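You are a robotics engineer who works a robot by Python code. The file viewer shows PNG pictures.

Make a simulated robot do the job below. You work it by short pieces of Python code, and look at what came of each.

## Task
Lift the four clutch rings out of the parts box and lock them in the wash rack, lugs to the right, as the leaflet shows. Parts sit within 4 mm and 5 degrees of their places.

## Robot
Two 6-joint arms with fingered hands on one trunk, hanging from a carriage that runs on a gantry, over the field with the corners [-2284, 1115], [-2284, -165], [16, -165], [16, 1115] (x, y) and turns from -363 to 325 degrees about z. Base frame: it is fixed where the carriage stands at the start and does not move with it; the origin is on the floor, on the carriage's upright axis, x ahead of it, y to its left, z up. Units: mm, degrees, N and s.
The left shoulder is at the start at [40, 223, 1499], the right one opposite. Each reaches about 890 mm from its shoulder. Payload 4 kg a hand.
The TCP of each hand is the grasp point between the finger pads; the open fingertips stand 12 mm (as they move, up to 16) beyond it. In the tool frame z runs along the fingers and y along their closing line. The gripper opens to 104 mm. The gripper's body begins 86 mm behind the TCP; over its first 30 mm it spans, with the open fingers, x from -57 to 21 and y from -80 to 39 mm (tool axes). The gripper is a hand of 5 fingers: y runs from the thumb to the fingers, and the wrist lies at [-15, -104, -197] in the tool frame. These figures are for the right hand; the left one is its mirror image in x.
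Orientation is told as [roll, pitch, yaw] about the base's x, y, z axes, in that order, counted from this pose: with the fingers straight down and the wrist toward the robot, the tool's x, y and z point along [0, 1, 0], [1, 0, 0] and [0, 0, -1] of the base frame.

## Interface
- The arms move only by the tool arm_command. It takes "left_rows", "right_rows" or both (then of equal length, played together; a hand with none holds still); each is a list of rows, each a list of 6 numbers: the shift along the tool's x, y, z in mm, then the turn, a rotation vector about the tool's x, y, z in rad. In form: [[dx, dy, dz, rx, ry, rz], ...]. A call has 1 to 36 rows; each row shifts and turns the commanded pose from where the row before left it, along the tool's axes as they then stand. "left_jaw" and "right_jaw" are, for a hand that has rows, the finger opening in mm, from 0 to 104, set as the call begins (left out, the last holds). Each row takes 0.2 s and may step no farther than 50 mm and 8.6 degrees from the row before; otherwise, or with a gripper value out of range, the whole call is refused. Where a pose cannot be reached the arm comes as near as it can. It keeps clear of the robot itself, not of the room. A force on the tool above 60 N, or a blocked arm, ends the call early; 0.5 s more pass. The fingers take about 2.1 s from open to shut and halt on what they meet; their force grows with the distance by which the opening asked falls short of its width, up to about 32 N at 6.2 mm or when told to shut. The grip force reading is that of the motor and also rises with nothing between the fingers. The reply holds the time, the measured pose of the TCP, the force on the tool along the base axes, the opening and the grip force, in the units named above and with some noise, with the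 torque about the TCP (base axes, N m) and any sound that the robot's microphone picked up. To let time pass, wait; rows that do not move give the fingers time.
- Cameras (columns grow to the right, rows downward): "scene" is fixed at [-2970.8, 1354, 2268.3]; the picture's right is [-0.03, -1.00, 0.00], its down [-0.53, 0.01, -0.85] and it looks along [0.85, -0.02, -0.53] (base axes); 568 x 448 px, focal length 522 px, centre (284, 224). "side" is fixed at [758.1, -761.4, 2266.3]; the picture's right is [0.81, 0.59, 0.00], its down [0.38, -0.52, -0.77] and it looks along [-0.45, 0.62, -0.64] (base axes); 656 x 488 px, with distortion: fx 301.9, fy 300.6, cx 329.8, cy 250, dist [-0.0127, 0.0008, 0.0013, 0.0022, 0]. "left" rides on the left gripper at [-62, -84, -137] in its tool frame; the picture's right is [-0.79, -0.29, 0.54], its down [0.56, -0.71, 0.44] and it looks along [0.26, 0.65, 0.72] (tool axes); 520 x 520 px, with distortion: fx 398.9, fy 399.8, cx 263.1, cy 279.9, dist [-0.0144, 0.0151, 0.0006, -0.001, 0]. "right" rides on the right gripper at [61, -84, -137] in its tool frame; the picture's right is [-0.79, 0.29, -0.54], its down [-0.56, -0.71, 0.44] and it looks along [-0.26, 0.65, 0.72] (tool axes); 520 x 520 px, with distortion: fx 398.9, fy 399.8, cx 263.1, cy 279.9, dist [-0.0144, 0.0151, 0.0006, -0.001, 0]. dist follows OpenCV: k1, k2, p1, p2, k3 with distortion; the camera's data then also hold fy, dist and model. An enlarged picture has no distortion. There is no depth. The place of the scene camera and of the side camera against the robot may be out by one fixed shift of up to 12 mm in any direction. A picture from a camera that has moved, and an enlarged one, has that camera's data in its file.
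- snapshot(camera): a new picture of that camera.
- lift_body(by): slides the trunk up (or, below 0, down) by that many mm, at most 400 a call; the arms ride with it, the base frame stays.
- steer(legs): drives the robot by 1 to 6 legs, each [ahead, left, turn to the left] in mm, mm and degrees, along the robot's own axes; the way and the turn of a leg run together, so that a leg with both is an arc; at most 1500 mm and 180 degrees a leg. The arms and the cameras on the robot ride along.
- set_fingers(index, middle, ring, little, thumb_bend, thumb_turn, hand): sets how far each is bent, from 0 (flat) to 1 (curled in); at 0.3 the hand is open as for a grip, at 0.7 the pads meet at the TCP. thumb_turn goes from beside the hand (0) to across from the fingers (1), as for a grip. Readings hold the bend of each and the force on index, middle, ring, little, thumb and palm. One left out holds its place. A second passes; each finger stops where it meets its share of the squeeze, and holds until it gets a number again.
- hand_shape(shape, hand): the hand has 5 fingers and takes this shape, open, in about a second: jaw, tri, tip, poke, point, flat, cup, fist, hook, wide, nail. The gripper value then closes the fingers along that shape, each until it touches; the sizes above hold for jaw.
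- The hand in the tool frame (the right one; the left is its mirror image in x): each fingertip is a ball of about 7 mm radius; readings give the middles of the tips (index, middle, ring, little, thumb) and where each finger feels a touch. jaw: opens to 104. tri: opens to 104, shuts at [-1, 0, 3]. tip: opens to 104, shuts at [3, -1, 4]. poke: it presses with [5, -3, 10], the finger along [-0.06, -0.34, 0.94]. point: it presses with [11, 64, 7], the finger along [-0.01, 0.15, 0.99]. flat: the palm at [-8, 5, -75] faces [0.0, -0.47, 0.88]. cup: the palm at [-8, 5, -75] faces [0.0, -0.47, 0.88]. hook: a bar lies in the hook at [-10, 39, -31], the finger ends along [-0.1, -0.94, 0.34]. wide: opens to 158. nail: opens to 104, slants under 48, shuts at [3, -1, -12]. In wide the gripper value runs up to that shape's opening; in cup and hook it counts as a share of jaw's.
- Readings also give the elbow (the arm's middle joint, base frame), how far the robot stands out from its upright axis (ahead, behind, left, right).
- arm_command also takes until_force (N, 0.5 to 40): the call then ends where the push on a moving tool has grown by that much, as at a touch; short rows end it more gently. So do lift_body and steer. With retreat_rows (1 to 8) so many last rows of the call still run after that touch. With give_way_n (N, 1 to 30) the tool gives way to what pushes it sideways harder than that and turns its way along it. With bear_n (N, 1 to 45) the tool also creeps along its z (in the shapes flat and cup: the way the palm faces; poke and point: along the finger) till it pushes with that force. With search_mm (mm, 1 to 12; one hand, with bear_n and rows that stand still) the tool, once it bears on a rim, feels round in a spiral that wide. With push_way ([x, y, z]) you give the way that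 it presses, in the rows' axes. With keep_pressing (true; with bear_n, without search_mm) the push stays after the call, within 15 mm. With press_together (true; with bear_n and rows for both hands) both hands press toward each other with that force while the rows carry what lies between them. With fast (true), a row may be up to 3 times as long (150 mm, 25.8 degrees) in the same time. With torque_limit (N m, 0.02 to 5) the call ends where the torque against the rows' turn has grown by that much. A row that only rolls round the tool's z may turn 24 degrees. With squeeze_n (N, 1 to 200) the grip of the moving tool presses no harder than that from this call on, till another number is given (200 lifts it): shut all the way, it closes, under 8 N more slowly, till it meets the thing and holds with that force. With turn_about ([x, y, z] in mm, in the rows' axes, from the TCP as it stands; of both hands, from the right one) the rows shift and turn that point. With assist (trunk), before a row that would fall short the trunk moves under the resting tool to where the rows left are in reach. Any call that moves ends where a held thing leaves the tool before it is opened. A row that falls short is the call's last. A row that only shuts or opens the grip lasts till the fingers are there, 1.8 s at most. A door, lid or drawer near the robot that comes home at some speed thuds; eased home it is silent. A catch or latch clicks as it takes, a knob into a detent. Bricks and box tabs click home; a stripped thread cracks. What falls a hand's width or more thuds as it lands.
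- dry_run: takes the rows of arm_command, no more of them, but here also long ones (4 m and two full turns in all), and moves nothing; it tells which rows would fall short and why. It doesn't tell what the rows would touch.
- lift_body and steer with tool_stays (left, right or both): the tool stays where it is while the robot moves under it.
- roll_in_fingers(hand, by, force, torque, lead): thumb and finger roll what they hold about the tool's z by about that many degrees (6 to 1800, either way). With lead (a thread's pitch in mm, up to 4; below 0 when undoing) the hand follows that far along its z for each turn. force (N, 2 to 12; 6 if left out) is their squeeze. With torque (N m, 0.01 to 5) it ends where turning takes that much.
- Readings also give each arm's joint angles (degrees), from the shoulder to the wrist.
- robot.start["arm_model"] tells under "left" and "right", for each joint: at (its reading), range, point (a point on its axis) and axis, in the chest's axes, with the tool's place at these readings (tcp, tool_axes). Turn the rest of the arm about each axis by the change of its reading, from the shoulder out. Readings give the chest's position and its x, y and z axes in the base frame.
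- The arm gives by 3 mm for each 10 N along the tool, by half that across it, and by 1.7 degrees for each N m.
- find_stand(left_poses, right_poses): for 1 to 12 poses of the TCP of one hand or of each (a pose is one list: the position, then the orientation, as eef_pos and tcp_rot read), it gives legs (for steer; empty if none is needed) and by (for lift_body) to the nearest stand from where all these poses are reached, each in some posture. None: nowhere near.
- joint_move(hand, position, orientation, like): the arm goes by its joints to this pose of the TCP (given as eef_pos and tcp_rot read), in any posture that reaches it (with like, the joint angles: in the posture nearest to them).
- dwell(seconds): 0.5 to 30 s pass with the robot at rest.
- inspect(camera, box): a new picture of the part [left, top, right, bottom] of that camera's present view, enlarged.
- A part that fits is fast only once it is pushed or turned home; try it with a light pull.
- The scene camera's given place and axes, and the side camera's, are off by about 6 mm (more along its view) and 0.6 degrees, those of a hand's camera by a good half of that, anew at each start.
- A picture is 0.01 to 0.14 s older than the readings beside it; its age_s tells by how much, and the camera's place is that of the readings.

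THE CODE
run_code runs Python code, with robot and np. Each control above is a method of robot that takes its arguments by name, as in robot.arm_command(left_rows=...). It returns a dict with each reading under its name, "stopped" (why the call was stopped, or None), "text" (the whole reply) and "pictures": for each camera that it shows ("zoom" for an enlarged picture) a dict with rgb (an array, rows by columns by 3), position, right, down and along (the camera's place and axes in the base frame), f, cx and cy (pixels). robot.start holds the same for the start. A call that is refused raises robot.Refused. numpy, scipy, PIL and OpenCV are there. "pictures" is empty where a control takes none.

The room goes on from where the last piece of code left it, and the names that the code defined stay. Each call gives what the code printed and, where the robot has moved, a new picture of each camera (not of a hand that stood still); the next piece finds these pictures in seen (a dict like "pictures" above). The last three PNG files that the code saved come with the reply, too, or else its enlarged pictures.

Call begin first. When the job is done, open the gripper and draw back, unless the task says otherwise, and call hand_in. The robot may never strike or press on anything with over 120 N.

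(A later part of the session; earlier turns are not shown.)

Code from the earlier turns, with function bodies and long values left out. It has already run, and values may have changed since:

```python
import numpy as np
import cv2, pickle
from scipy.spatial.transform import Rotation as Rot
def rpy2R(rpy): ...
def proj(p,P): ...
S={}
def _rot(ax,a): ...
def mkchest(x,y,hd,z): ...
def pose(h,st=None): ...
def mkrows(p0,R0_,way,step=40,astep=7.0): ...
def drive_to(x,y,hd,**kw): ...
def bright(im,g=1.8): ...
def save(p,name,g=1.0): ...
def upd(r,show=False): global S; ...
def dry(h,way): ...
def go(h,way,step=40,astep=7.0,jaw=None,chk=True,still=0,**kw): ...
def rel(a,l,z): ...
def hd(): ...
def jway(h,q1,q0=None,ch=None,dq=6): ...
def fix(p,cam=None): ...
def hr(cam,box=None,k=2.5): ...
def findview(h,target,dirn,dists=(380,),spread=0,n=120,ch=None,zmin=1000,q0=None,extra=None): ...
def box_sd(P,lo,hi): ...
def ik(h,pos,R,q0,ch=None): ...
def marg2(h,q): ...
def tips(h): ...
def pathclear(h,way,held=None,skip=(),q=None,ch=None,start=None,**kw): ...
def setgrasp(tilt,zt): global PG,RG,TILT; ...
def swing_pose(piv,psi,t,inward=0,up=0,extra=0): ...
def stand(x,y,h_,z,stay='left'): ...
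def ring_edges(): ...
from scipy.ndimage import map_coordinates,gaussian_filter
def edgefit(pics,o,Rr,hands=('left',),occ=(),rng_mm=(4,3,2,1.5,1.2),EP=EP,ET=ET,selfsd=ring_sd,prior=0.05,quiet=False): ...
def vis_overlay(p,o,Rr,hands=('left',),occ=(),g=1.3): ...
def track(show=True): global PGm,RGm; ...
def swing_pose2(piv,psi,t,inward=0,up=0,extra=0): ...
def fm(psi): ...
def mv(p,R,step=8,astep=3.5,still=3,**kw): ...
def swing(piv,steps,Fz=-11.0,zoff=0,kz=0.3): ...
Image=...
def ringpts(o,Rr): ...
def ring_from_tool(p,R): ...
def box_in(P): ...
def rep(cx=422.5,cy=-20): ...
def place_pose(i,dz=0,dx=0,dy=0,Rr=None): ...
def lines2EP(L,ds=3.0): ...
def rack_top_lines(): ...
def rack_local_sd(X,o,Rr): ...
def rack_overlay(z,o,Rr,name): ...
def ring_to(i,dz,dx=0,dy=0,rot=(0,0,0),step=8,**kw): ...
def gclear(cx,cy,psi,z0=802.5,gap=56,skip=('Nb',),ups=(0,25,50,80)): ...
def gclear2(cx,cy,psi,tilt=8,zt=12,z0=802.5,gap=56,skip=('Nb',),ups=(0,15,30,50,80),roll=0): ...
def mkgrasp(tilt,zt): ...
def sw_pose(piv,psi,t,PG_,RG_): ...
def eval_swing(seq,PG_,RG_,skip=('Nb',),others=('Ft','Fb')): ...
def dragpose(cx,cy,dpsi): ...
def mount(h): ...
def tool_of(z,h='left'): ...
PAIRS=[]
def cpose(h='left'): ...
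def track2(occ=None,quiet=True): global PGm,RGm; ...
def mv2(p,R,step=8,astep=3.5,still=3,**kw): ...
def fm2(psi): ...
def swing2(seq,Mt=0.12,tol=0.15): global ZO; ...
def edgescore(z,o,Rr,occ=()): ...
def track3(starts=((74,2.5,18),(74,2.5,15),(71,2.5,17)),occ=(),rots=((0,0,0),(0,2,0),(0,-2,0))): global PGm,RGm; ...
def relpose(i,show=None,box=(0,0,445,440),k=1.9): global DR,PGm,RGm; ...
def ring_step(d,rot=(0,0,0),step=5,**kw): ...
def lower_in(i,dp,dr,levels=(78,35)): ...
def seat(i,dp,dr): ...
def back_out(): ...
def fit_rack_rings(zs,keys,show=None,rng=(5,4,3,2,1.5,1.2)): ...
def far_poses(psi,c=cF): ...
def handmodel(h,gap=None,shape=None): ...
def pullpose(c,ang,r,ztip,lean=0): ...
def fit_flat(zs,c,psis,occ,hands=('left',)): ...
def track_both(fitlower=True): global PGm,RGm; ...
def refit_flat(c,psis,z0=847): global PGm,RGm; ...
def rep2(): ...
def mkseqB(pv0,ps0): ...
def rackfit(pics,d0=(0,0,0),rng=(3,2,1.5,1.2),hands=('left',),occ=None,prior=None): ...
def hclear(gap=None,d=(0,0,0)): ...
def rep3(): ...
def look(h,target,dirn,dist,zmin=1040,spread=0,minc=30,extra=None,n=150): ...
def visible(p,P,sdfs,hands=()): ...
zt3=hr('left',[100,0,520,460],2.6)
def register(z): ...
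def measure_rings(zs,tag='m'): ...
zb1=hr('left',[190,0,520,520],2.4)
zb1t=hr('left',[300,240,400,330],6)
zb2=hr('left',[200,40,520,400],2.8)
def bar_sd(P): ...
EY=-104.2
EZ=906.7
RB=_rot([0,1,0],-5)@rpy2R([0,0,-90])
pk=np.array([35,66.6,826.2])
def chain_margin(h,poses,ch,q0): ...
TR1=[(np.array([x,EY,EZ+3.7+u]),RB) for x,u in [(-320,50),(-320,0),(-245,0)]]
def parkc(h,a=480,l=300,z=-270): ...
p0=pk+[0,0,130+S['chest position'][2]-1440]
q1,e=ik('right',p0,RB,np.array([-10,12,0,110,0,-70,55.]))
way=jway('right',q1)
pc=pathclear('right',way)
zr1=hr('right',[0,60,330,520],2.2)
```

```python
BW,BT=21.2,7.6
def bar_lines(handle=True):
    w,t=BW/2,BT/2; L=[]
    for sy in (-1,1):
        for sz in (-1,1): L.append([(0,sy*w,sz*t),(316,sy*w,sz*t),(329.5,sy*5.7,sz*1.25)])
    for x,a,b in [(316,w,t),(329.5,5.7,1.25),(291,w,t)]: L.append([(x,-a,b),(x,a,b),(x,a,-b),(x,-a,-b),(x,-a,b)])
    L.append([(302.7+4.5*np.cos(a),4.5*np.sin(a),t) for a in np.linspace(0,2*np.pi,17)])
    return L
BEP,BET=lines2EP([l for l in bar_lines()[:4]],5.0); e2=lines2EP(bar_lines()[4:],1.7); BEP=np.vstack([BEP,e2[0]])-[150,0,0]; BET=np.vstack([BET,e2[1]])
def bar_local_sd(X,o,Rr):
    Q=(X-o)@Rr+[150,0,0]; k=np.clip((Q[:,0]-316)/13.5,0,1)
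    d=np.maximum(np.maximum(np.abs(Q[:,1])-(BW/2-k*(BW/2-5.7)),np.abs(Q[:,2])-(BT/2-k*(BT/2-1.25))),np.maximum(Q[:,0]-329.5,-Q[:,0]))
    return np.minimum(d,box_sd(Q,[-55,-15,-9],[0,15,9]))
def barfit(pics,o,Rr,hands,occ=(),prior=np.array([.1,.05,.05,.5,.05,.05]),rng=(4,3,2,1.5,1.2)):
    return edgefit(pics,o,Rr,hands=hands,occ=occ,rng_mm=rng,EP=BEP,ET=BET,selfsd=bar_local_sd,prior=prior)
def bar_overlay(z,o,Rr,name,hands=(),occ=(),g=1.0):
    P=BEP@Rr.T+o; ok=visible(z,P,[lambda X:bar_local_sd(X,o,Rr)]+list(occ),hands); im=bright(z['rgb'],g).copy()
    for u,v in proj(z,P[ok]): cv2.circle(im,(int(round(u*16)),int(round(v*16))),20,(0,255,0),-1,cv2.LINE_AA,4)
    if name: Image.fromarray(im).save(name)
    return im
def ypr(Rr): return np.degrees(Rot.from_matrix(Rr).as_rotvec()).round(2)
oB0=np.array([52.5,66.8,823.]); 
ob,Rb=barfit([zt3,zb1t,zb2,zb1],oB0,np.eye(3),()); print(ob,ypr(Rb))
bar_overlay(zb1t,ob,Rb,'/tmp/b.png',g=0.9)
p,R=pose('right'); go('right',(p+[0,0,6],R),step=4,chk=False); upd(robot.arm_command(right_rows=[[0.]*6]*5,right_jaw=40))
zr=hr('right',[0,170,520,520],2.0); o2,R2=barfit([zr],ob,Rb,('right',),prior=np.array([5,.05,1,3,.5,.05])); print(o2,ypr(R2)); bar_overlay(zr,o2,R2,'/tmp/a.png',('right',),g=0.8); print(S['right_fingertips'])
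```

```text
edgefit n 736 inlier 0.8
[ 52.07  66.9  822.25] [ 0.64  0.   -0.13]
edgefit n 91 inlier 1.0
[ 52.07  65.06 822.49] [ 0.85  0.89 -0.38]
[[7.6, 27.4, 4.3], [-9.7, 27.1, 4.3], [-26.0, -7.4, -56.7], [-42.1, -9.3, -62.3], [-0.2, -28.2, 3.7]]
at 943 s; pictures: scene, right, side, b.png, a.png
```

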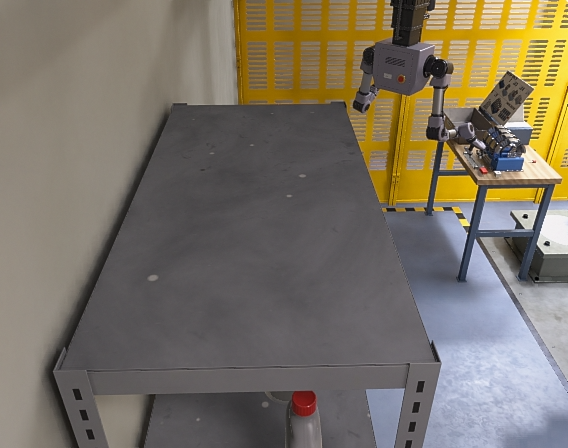

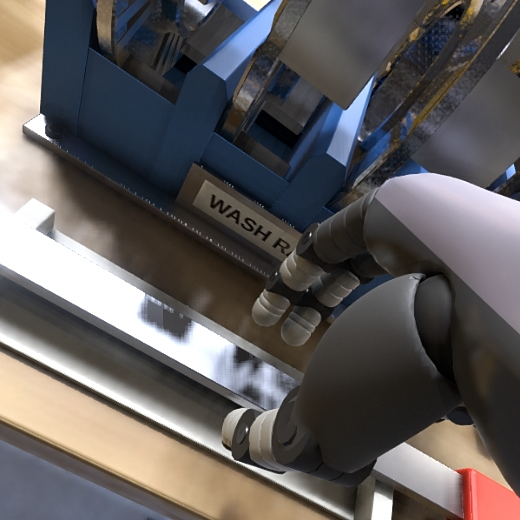

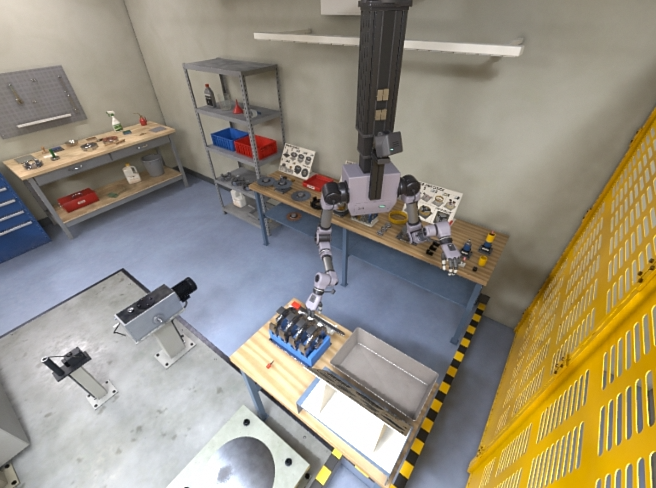

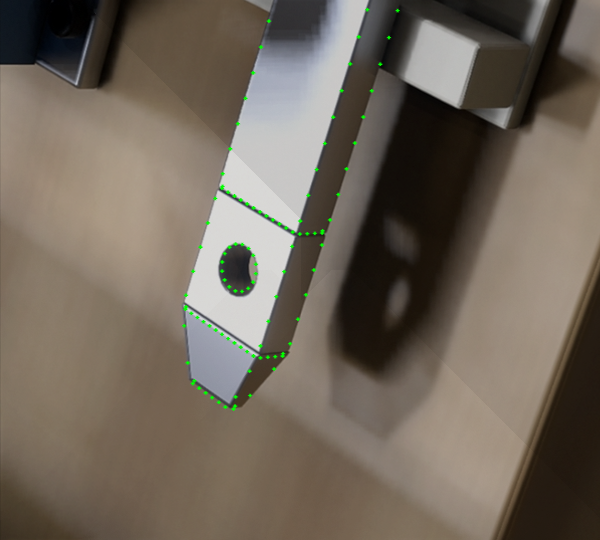

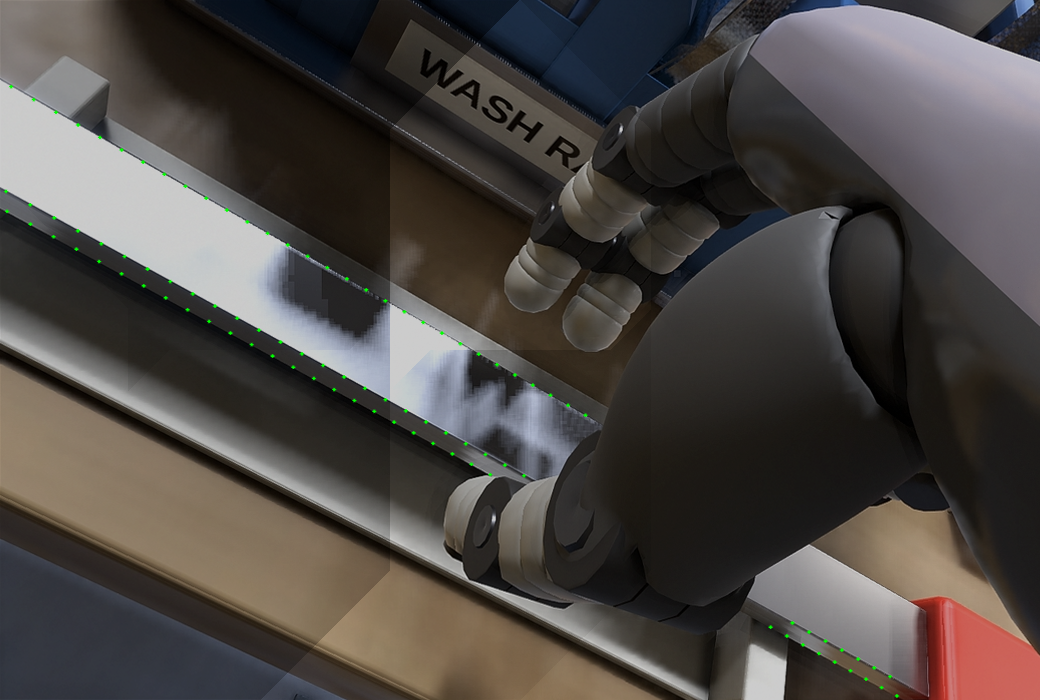

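```python
def mvr(p,R,step=8,astep=3.5,still=3,h='right',**kw):
    t1,R1=cpose(h); t2,R2=pose(h); t=(t1+t2)/2; Rm=Rot.from_matrix([R1,R2]).mean().as_matrix()
    upd(robot.arm_command(**{h+'_rows':mkrows(t,Rm,[(np.array(p,float),R)],step,astep)+[[0.]*6]*still},**kw)); return S['stopped']
def apose(h='right'):
    t1,R1=cpose(h); t2,R2=pose(h); return (t1+t2)/2,Rot.from_matrix([R1,R2]).mean().as_matrix()
def frep(h='right'): print('F',S.get(h+'_mean force',S[h+'_contact_force']),'M',S[h+'_moment'],'ff',np.array(S[h+'_finger forces'])[[0,1,4]],'gap',S[h+'_finger_gap'],'tcp',apose(h)[0].round(1))
print(mvr([35,66,826.4],RB,step=3,until_force=4)); frep(); F0=np.array(S['right_mean force']); M0=np.array(S['right_moment'])
upd(robot.arm_command(right_rows=[[0.]*6]*7,right_jaw=0,squeeze_n=28)); frep(); print(tips('right')[[0,1,4]].round(1),S.get('right_touch'))
zg0=hr('right',[0,170,520,520],2.0); og,Rg=barfit([zg0],ob,Rb,('right',),prior=np.array([5,.05,3,3,5,.05])); print('closed',og,ypr(Rg))
p,R=apose(); mvr(p+[0,0,10],R,step=2.5,still=5); frep()
zg=hr('right',[0,170,520,520],2.0); o2,R2=barfit([zg],og+[0,0,9],Rg,('right',),prior=np.array([5,.1,.1,1,.05,.05]),rng=(6,4,3,2,1.5,1.2)); print('lifted',o2,ypr(R2)); bar_overlay(zg,o2,R2,'/tmp/a.png',('right',),g=0.8)
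```

```text
None
F [-0.5, -0.06, -0.5] M [0.0, 0.01, 0.0] ff [0.1 0.1 0. ] gap 39.2 tcp [ 36.   66.8 826.3]
F [0.14, -0.19, 0.02] M [-0.04, 0.03, 0.07] ff [13.1 13.  26.4] gap 15.5 tcp [ 36.4  66.9 826.2]
[[ 43.4  50.4 823.4]
 [ 26.3  50.2 823.3]
 [ 34.9  82.3 823.5]] [[6.6, 12.7, 3.6], [-9.6, 12.6, 3.0], None, None, [0.7, -10.2, 2.7]]
edgefit n 72 inlier 1.0
closed [ 52.07  66.96 822.17] [0.94 0.04 0.56]
F [-0.32, -0.08, -3.13] M [-0.03, -0.03, 0.02] ff [13.9 12.5 26. ] gap 15.2 tcp [ 35.2  66.6 836.1]
edgefit n 72 inlier 0.71
lifted [ 52.07  62.53 827.73] [-24.47 -15.03   2.69]
at 949 s; pictures: scene, right, side, a.png
```

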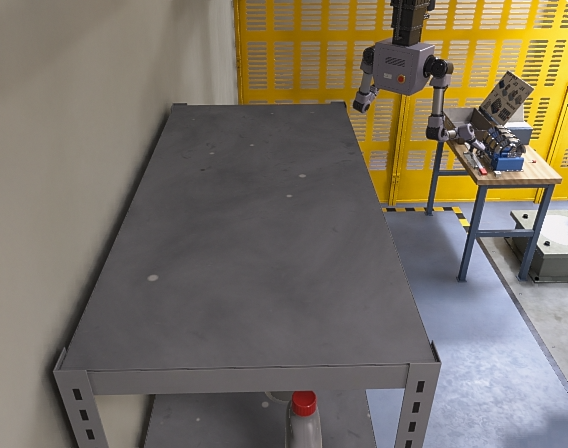

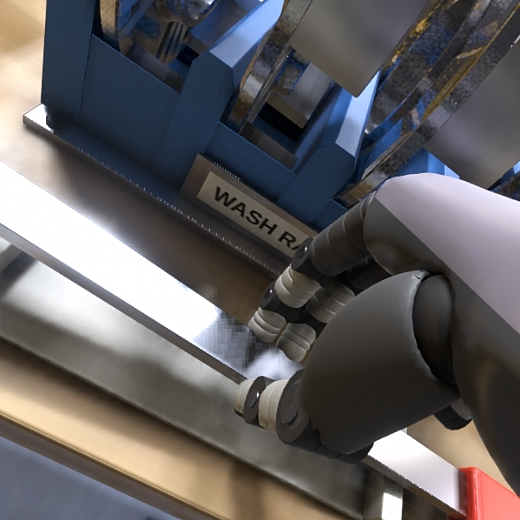

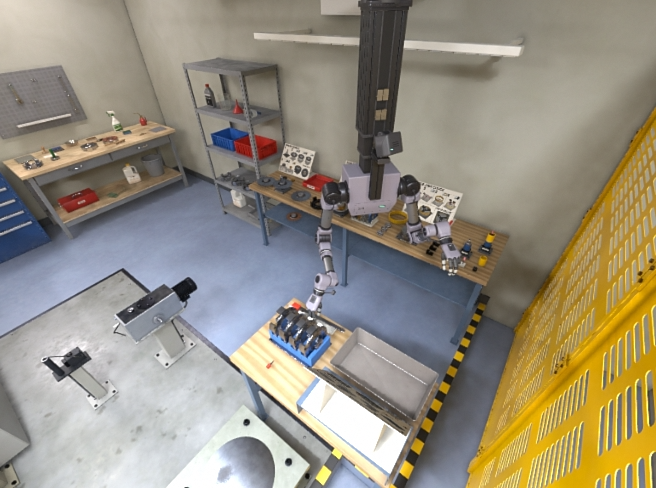

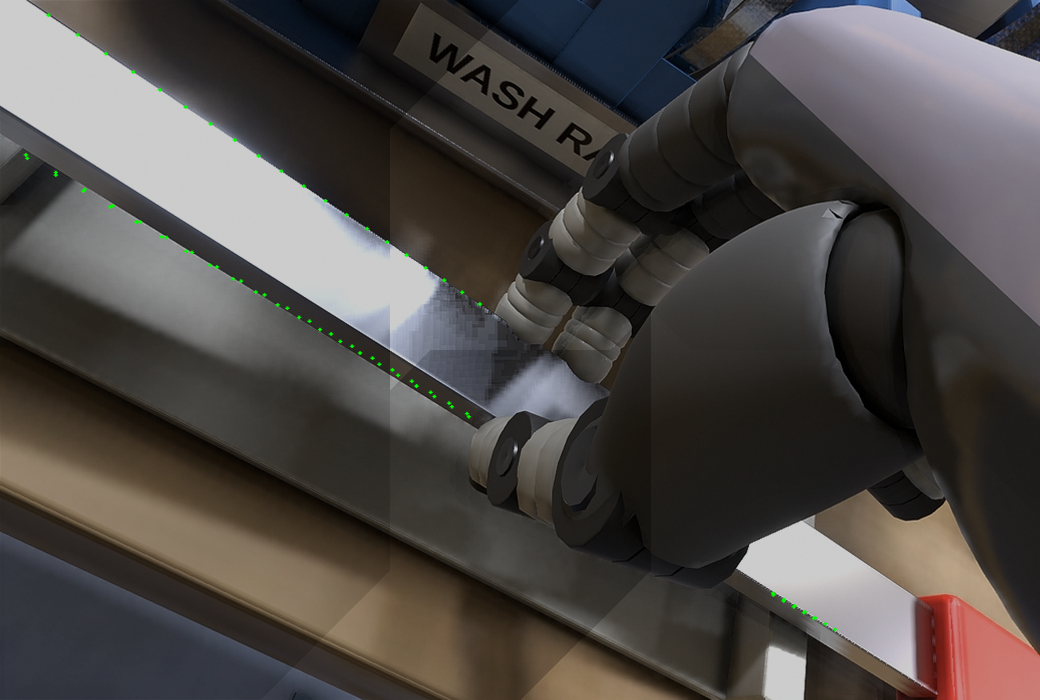

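```python
upd(robot.dwell(seconds=3)); frep(); F1=np.array(S['right_mean force'])
p,R=apose(); mvr(p+[0,0,-9.8],R,step=2.5); frep()
upd(robot.arm_command(right_rows=[[0.]*6]*5,right_jaw=36)); upd(robot.dwell(seconds=3)); frep(); F0=np.array(S['right_mean force'])
def bar_here(o,Rr):
    z=hr('right',[0,170,520,520],2.0); return barfit([z],o,Rr,('right',),prior=np.array([5,.05,3,3,5,.05]))+(z,)
og,Rg,z=bar_here(ob,Rb); print(og,ypr(Rg))
print(mvr([0,66.6,826.0],RB,step=6,until_force=4))
upd(robot.arm_command(right_rows=[[0.]*6]*7,right_jaw=0,squeeze_n=32)); frep()
p,R=apose(); mvr(p+[0,0,8],R,step=2,still=3); upd(robot.dwell(seconds=3)); frep()
zg=hr('right',[0,170,520,520],2.0); save(zg,'/tmp/a.png',0.8)
```

```text
F [-0.31, -0.46, -3.11] M [-0.01, -0.04, 0.04] ff [13.8 13.  26.3] gap 15.2 tcp [ 35.2  66.6 836. ]
F [0.59, -0.34, -2.46] M [-0.08, 0.01, 0.02] ff [13.4 13.7 26.4] gap 15.2 tcp [ 35.5  66.2 827.9]
F [-0.14, 0.04, 0.02] M [-0.02, 0.02, 0.0] ff [0. 0. 0.] gap 36.6 tcp [ 35.5  66.3 827.9]
edgefit n 86 inlier 0.99
[ 52.07  66.35 822.18] [0.97 0.03 0.18]
None
F [0.27, -0.21, 0.14] M [-0.04, 0.0, 0.04] ff [14.8 15.4 30.3] gap 14.4 tcp [ -0.4  66.3 824.5]
F [-0.07, 0.14, -4.63] M [0.01, -0.03, -0.01] ff [16.1 14.1 30.2] gap 13.6 tcp [ -0.5  67.3 834.1]
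at 968 s; pictures: scene, right, side, a.png
```

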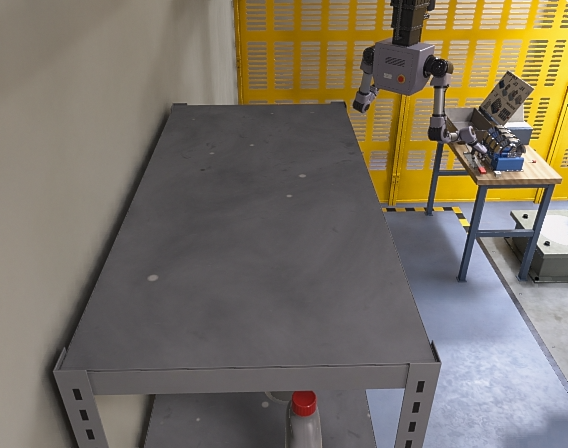

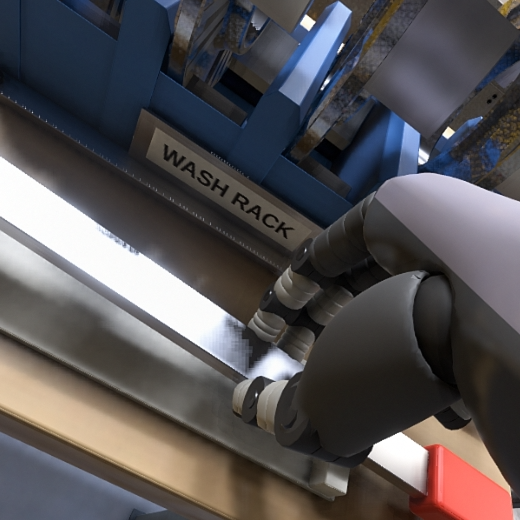

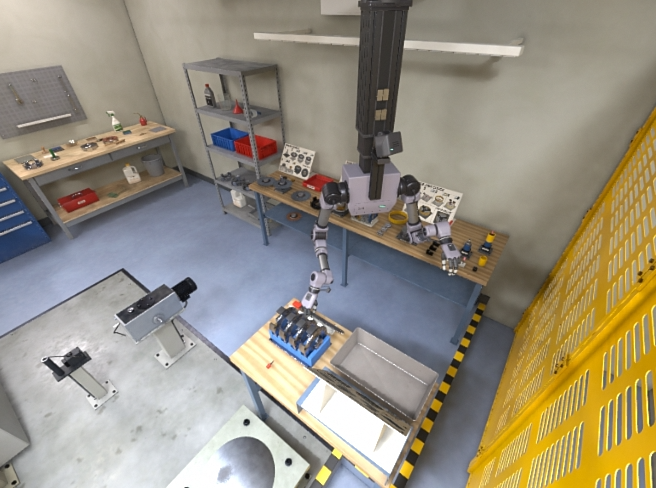

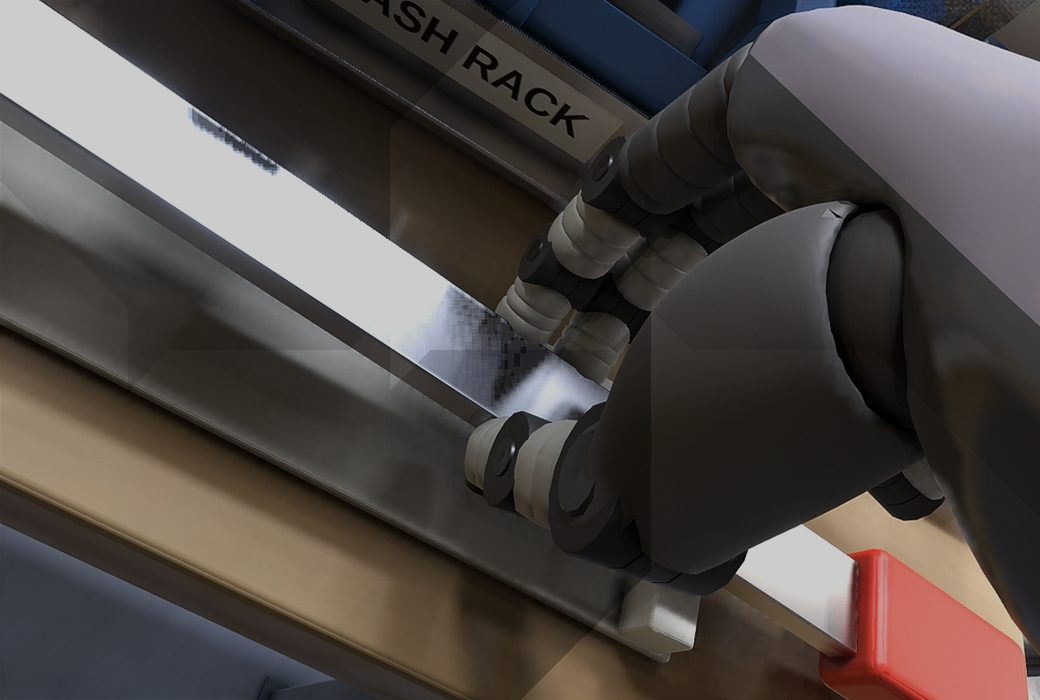

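```python
p,R=apose(); mvr(p+[0,0,8],R,step=2,still=3); upd(robot.dwell(seconds=2)); frep()
ok=look('left',(90,67,840),(0.62,0.72,0.35),520,zmin=900,minc=50,spread=0.1)
zl=hr('left',[190,0,520,520],2.2); save(zl,'/tmp/a.png'); print(zl['position'])
```

```text
F [0.04, 0.02, -4.52] M [-0.01, -0.03, 0.03] ff [15.4 14.5 29.8] gap 13.6 tcp [ -0.3  67.7 841.1]
view [288. 362. 939.] [ -2.  -5.   0.  91.  57. -89.  59.] ((232.5, 'box', [-8.0, 34.0, 4.0], [288.0, 362.0, 939.0]), 7.0, 0.3)
[ 420.16  422.5  1029.49]
at 976 s; pictures: scene, right, left, side, a.png
```

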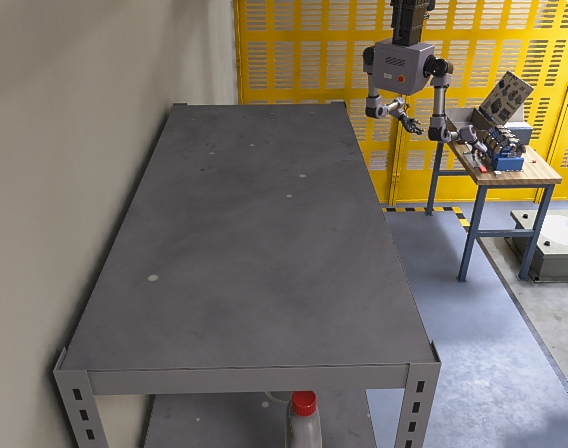

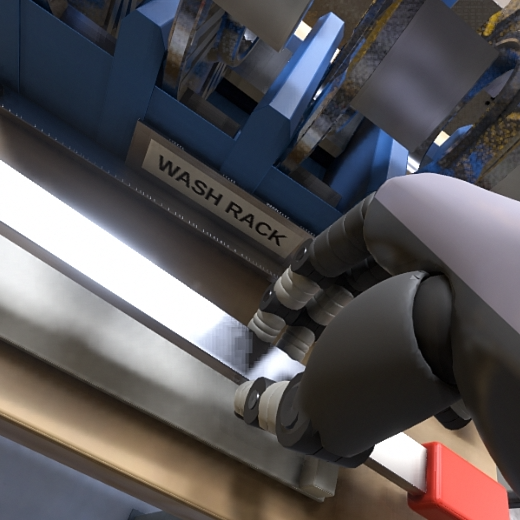

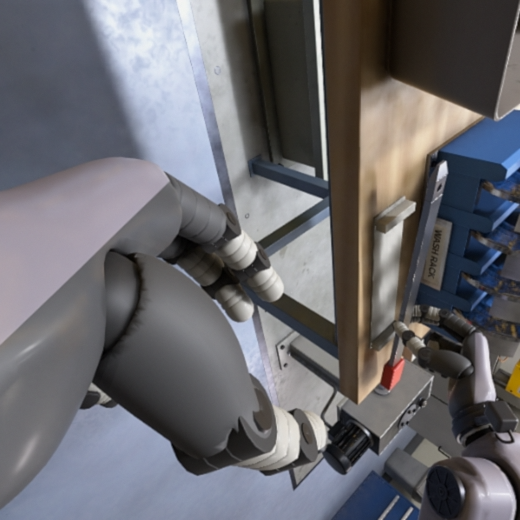

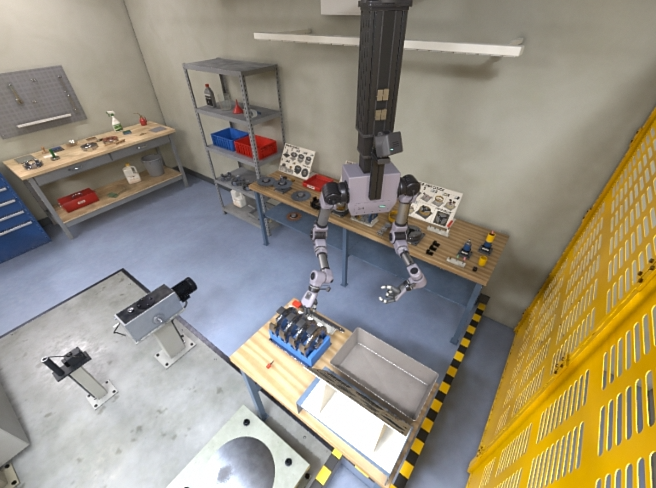

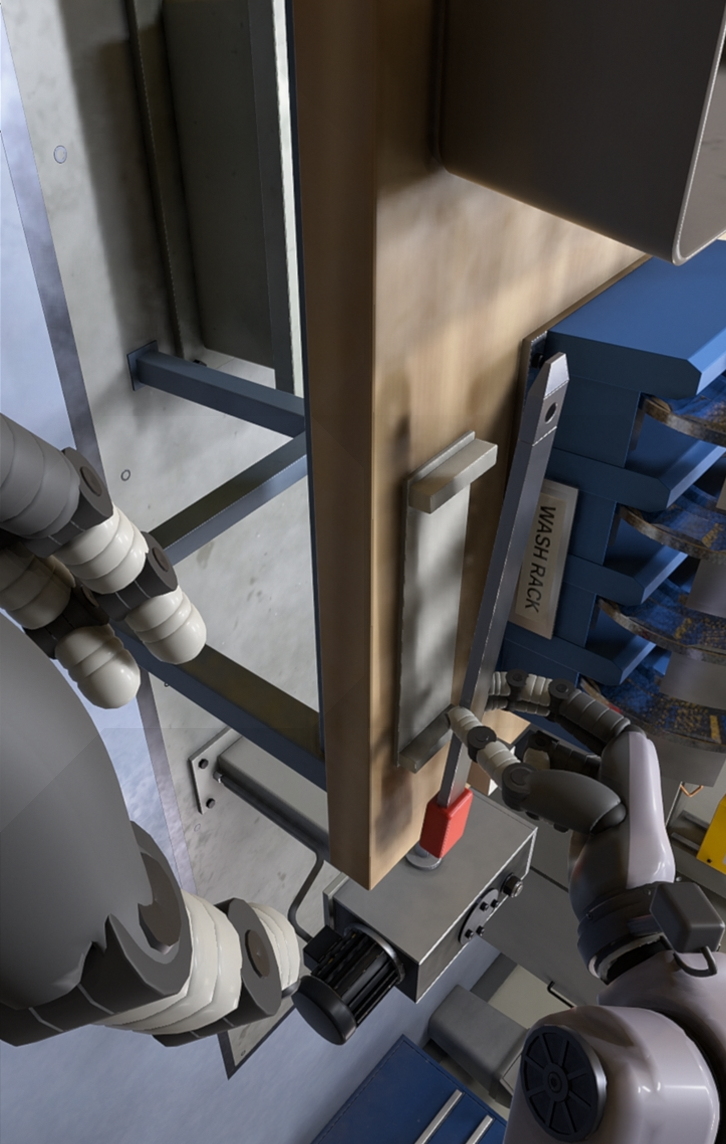

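```python
def bar_meas(o,Rr,pitches=(0,),show='/tmp/a.png',lbox=None):
    zr=hr('right',[0,120,520,520],1.9); P=np.array([[-40,0,0],[180,0,0]])@Rr.T+o
    s=fix(dict(robot.snapshot(camera='left')['pictures']['left']),'left'); uv=proj(s,P); lo=np.clip(uv.min(0)-35,0,520); hi=np.clip(uv.max(0)+35,0,520)
    zl=hr('left',[int(lo[0]),int(lo[1]),int(hi[0]),int(hi[1])],4.0); t,Rt=apose(); res=[]
    for pt in pitches:
        Q=_rot([0,1,0],pt); g=t+Rt@[0,0,3.5]; o2,R2=barfit([zl,zr],g+Q@(o-g),Q@Rr,('right','left'),prior=np.array([.05,.05,.05,.3,.03,.03]),rng=(6,4,3,2,1.5,1.2)); 
        res.append((barscore([zl,zr],o2,R2),o2,R2))
    res.sort(key=lambda a:-a[0]); _,o2,R2=res[0]; print([round(r[0],3) for r in res])
    a=bar_overlay(zl,o2,R2,None,('right','left')); b=bar_overlay(zr,o2,R2,None,('right',),g=0.8); H_=max(a.shape[0],b.shape[0]); pad=lambda im:np.pad(im,((0,H_-im.shape[0]),(0,0),(0,0)))
    if show: Image.fromarray(np.hstack([pad(a),pad(b)])).save(show)
    print('bar',o2.round(1),'rotvec',ypr(R2),'tip',(o2+R2@[179.5,0,0]).round(1),'grip at',(R2.T@(t+Rt@[0,0,3.5]-o2)+[150,0,0]).round(1)); return o2,R2
def barscore(zs,o,Rr):
    out=[]
    for z in zs:
        g=gaussian_filter(np.log(z['rgb'].astype(float).mean(2)+25),1.0); P=BEP@Rr.T+o; ok=visible(z,P,[lambda X:bar_local_sd(X,o,Rr)],('right','left')); uv=proj(z,P[ok]); tt=proj(z,P[ok]+BET[ok]@Rr.T*0.5)-uv
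        m=(uv[:,0]>3)&(uv[:,1]>3)&(uv[:,0]<g.shape[1]-3)&(uv[:,1]<g.shape[0]-3); uv,tt=uv[m],tt[m]
        n=np.c_[-tt[:,1],tt[:,0]]; n/=np.linalg.norm(n,axis=1)[:,None]+1e-9; f=lambda X: map_coordinates(g,[X[:,1],X[:,0]],order=1,mode='nearest')
        out.append(np.minimum(np.abs(f(uv+n*1.2)-f(uv-n*1.2)),0.25).mean())
    return float(np.mean(out))
oh,Rh=bar_meas(ob+[0,0,16.5],Rb,pitches=(-3,-4.5,-6,-7.5))
```

```text
edgefit n 272 inlier 0.97
edgefit n 272 inlier 0.98
edgefit n 271 inlier 0.96
edgefit n 223 inlier 0.72
[0.219, 0.218, 0.213, 0.105]
bar [ 51.6  66.6 842.1] rotvec [ 0.03 -4.13 -1.46] tip [230.6  62.  855. ] grip at [98.8  0.3 -0.2]
at 976 s; pictures: a.png
```

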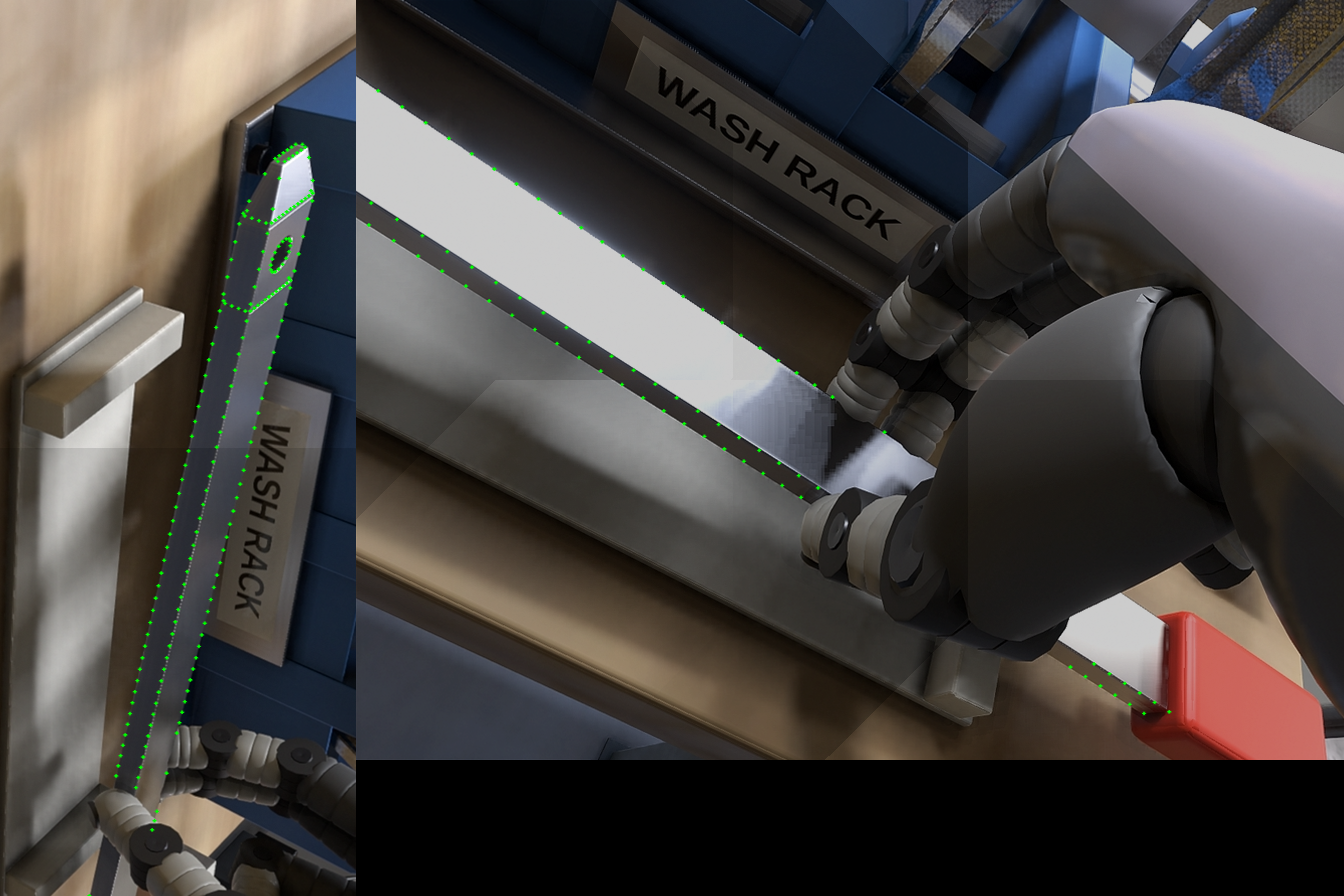

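```python
p,R=apose(); mvr([0,66.6,826.0],R,step=2.5); frep()
upd(robot.arm_command(right_rows=[[0.]*6]*5,right_jaw=34))
og,Rg,z=bar_here(ob,Rb); print(og,ypr(Rg))
print(mvr([-7,66.6,825.6],RB,step=3,until_force=4)); print(apose()[0])
upd(robot.arm_command(right_rows=[[0.]*6]*7,right_jaw=0,squeeze_n=32)); frep()
p,R=apose(); mvr(p+[0,0,18],R,step=2.5,still=3); upd(robot.dwell(seconds=2)); frep()
oh,Rh=bar_meas(ob+[0,0,17],_rot([0,0,1],-1),pitches=(-3,-1.5,0,1.5,3))
```

```text
F [0.02, -0.08, -3.91] M [0.0, -0.01, 0.04] ff [15.3 15.8 31. ] gap 13.8 tcp [  0.4  65.9 826.2]
edgefit n 86 inlier 0.95
[ 52.07  65.32 822.27] [ 0.84  0.01 -1.17]
None
[ -7.99  66.81 824.95]
F [0.27, -0.34, 0.21] M [0.0, -0.02, -0.05] ff [16.4 15.  31.5] gap 13.9 tcp [ -7.1  66.5 824.8]
F [0.11, 0.0, -4.63] M [0.03, -0.01, 0.0] ff [16.2 14.6 30.6] gap 14.0 tcp [ -7.4  66.9 843.3]
edgefit n 167 inlier 0.74
edgefit n 282 inlier 0.98
edgefit n 282 inlier 0.98
edgefit n 184 inlier 0.72
edgefit n 175 inlier 0.71
[0.214, 0.214, 0.149, 0.123, 0.11]
bar [ 53.2  66.1 840.7] rotvec [-0.05 -0.33 -2.27] tip [232.5  58.9 841.7] grip at [89.7 -1.6 -0.5]
at 989 s; pictures: scene, right, side, a.png
```

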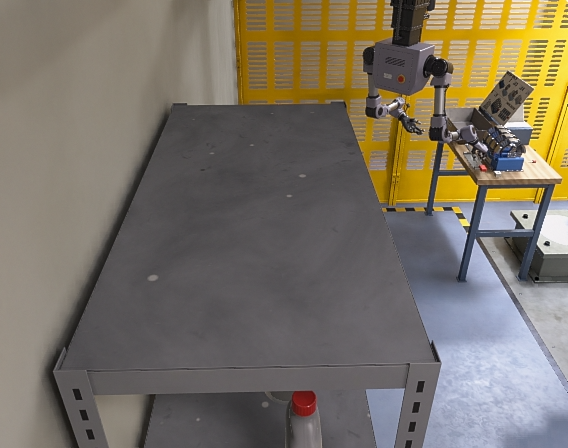

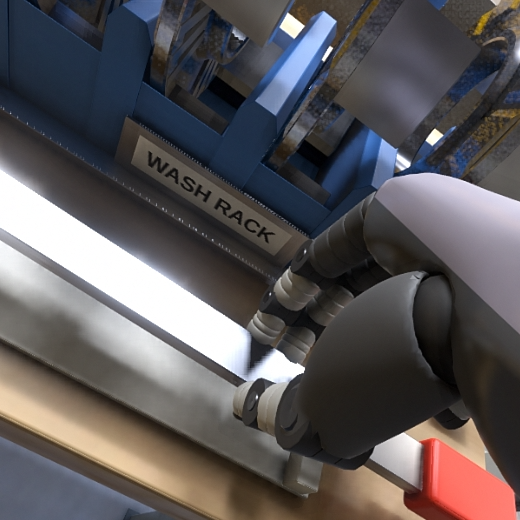

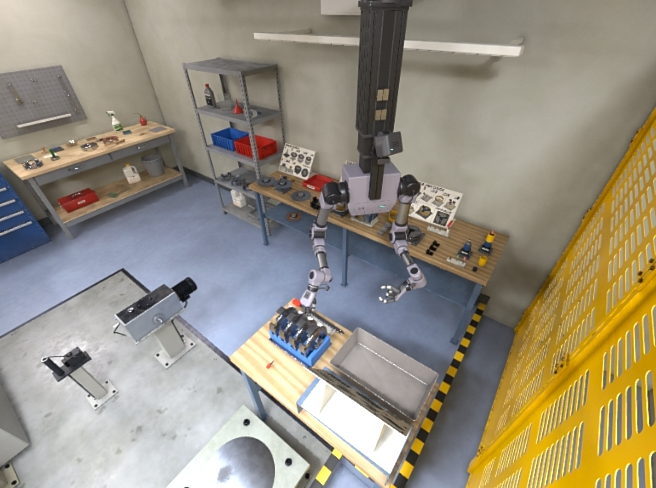

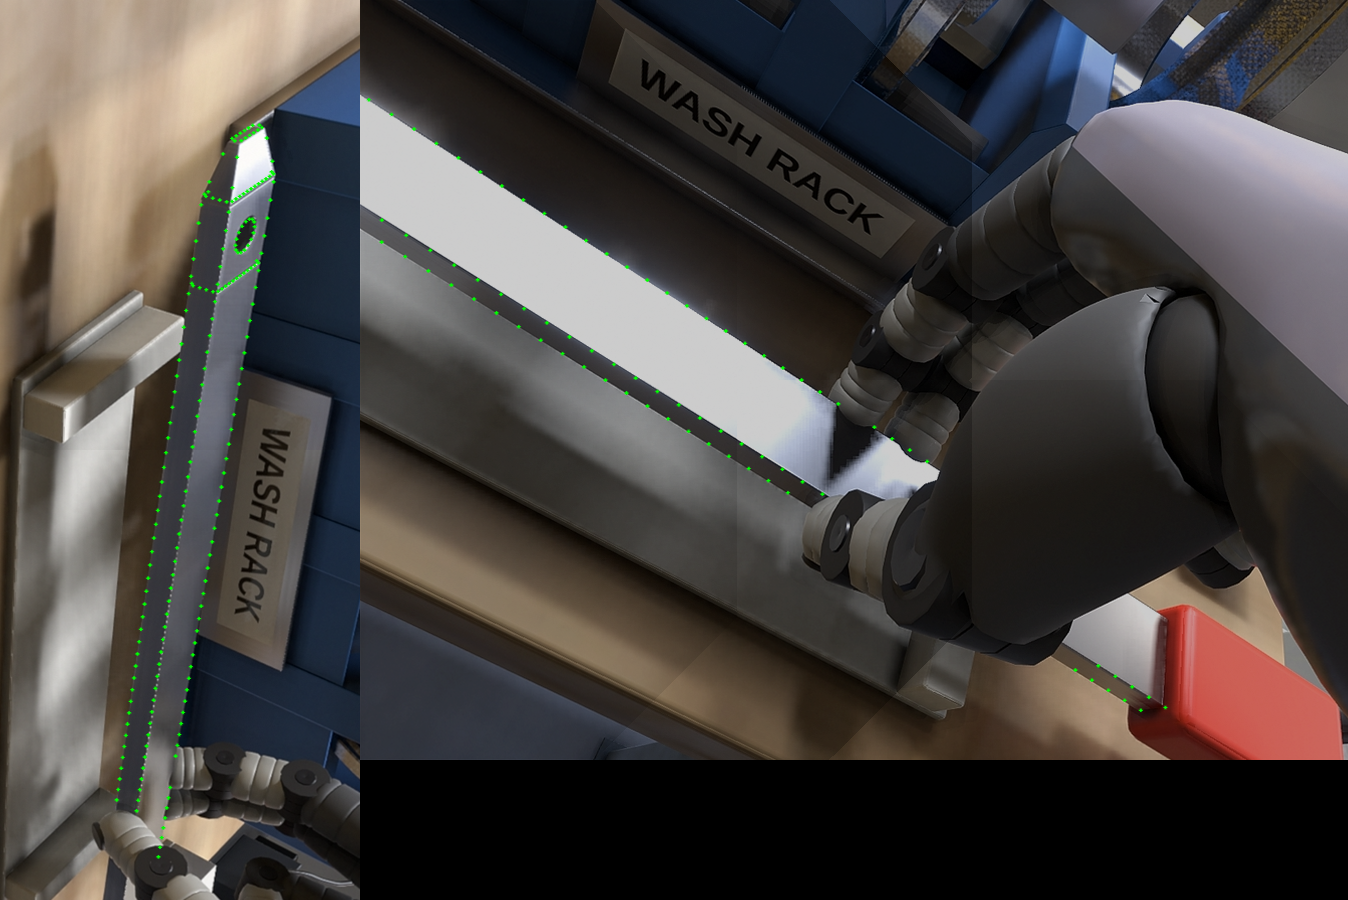

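```python
for h in ('left','right'):
    A=np.array([np.r_[p[1],p[2]] for p in PAIRS if p[0]==h]); print(h,len(A),A.mean(0).round(2),A.std(0).round(2))
TR=[(np.array([x,EY,EZ+3.7+u]),RB) for x,u in [(-350,0),(-110,0),(-110,100),(-235,-20),(-120,0)]]
for s_ in [(15,605,-43,1440),(-60,580,-45,1440),(-100,560,-45,1480),(-60,540,-52,1440),(16,540,-58,1440)]:
    m,qs=chain_margin('right',TR,mkchest(*s_),[-20,50,0,80,20,-35,60]); print(s_,round(m),[q.round().astype(int).tolist() for q in qs[:2]])
print(S['right_joint angles'])
```

```text
left 130 [-1.06 -0.19  0.12 -0.09  0.12  0.08] [0.75 0.86 0.83 0.08 0.08 0.07]
right 31 [ 0.31 -0.3  -1.06  0.07 -0.09 -0.05] [0.95 0.59 0.55 0.09 0.06 0.08]
(15, 605, -43, 1440) 11 [[-44, 64, 0, 67, 31, -6, 72], [-15, 43, 0, 86, 13, -45, 63]]
(-60, 580, -45, 1440) 24 [[-41, 61, 0, 80, 13, -19, 85], [-5, 29, 0, 88, 3, -55, 55]]
(-100, 560, -45, 1480) 31 [[-31, 49, 0, 80, 11, -26, 72], [-1, 20, 0, 81, -6, -52, 55]]
(-60, 540, -52, 1440) 30 [[-33, 55, 0, 88, 17, -29, 68], [-1, 18, 0, 91, -4, -59, 46]]
(16, 540, -58, 1440) 32 [[-24, 55, 0, 82, 35, -27, 44], [-1, 22, 0, 90, 3, -56, 39]]
[-19.8, 13.2, 0.0, 95.2, -18.6, -50.1, 64.6]
at 989 s; pictures: none, as the robot has not moved
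```

```python
t,Rt=apose(); BPG=Rt.T@(oh-t); BRG=Rt.T@Rh     # bar in right hand
def bar_now():
    t,Rt=apose(); return t+Rt@BPG,Rt@BRG
def bar_to(tip,Rr=np.eye(3),**kw):
    Rt=Rr@BRG.T; o=np.array(tip,float)-Rr@[179.5,0,0]; return mvr(o-Rt@BPG,Rt,**kw)
bar_to([232,62,EZ],step=8,astep=1); frep()
bar_to([150,50,EZ],step=10,astep=1); frep()
drive_to(-60,540,-52,tool_stays='right'); upd(robot.dwell(seconds=0.5)); frep(); o_,R_=bar_now(); print(o_+R_@[179.5,0,0],ypr(R_),pose('left')[0])
bar_to([150,50,EZ],step=10,astep=1)
ok=look('left',(130,10,900),(0.6,0.55,0.6),430,zmin=950,minc=60,spread=0.1)
zl=hr('left',[190,0,520,520],2.2); save(zl,'/tmp/b.png'); print(zl['position'])
```

```text
F [-0.15, 0.24, -4.81] M [0.01, 0.0, -0.02] ff [15.9 14.6 30.5] gap 13.9 tcp [ -9.   61.  910.7]
F [-0.4, -0.35, -4.48] M [0.02, 0.0, -0.01] ff [14.6 15.3 29.9] gap 13.3 tcp [-88.2  49.2 908.3]
base [-60.1, 541.0, -51.7] [-59.7, 539.7, 1440.7]
F [0.09, 0.29, -4.35] M [0.0, -0.01, -0.02] ff [14.8 15.5 30.2] gap 13.2 tcp [-86.9  48.5 908.7]
[153.11  51.37 906.87] [ 0.18 -0.29  0.3 ] [173.1 257.2 938.7]
view [ 266.  212. 1027.] [  8.  -2.   0. 101.  49. -93.  58.] ((113.0, 'box', [-9.0, 41.0, -15.0], [243.0, 222.0, 1004.0]), 7.5, 0.3)
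[ 366.22  262.37 1156.63]
at 1001 s; pictures: scene, right, left, side, b.png
```

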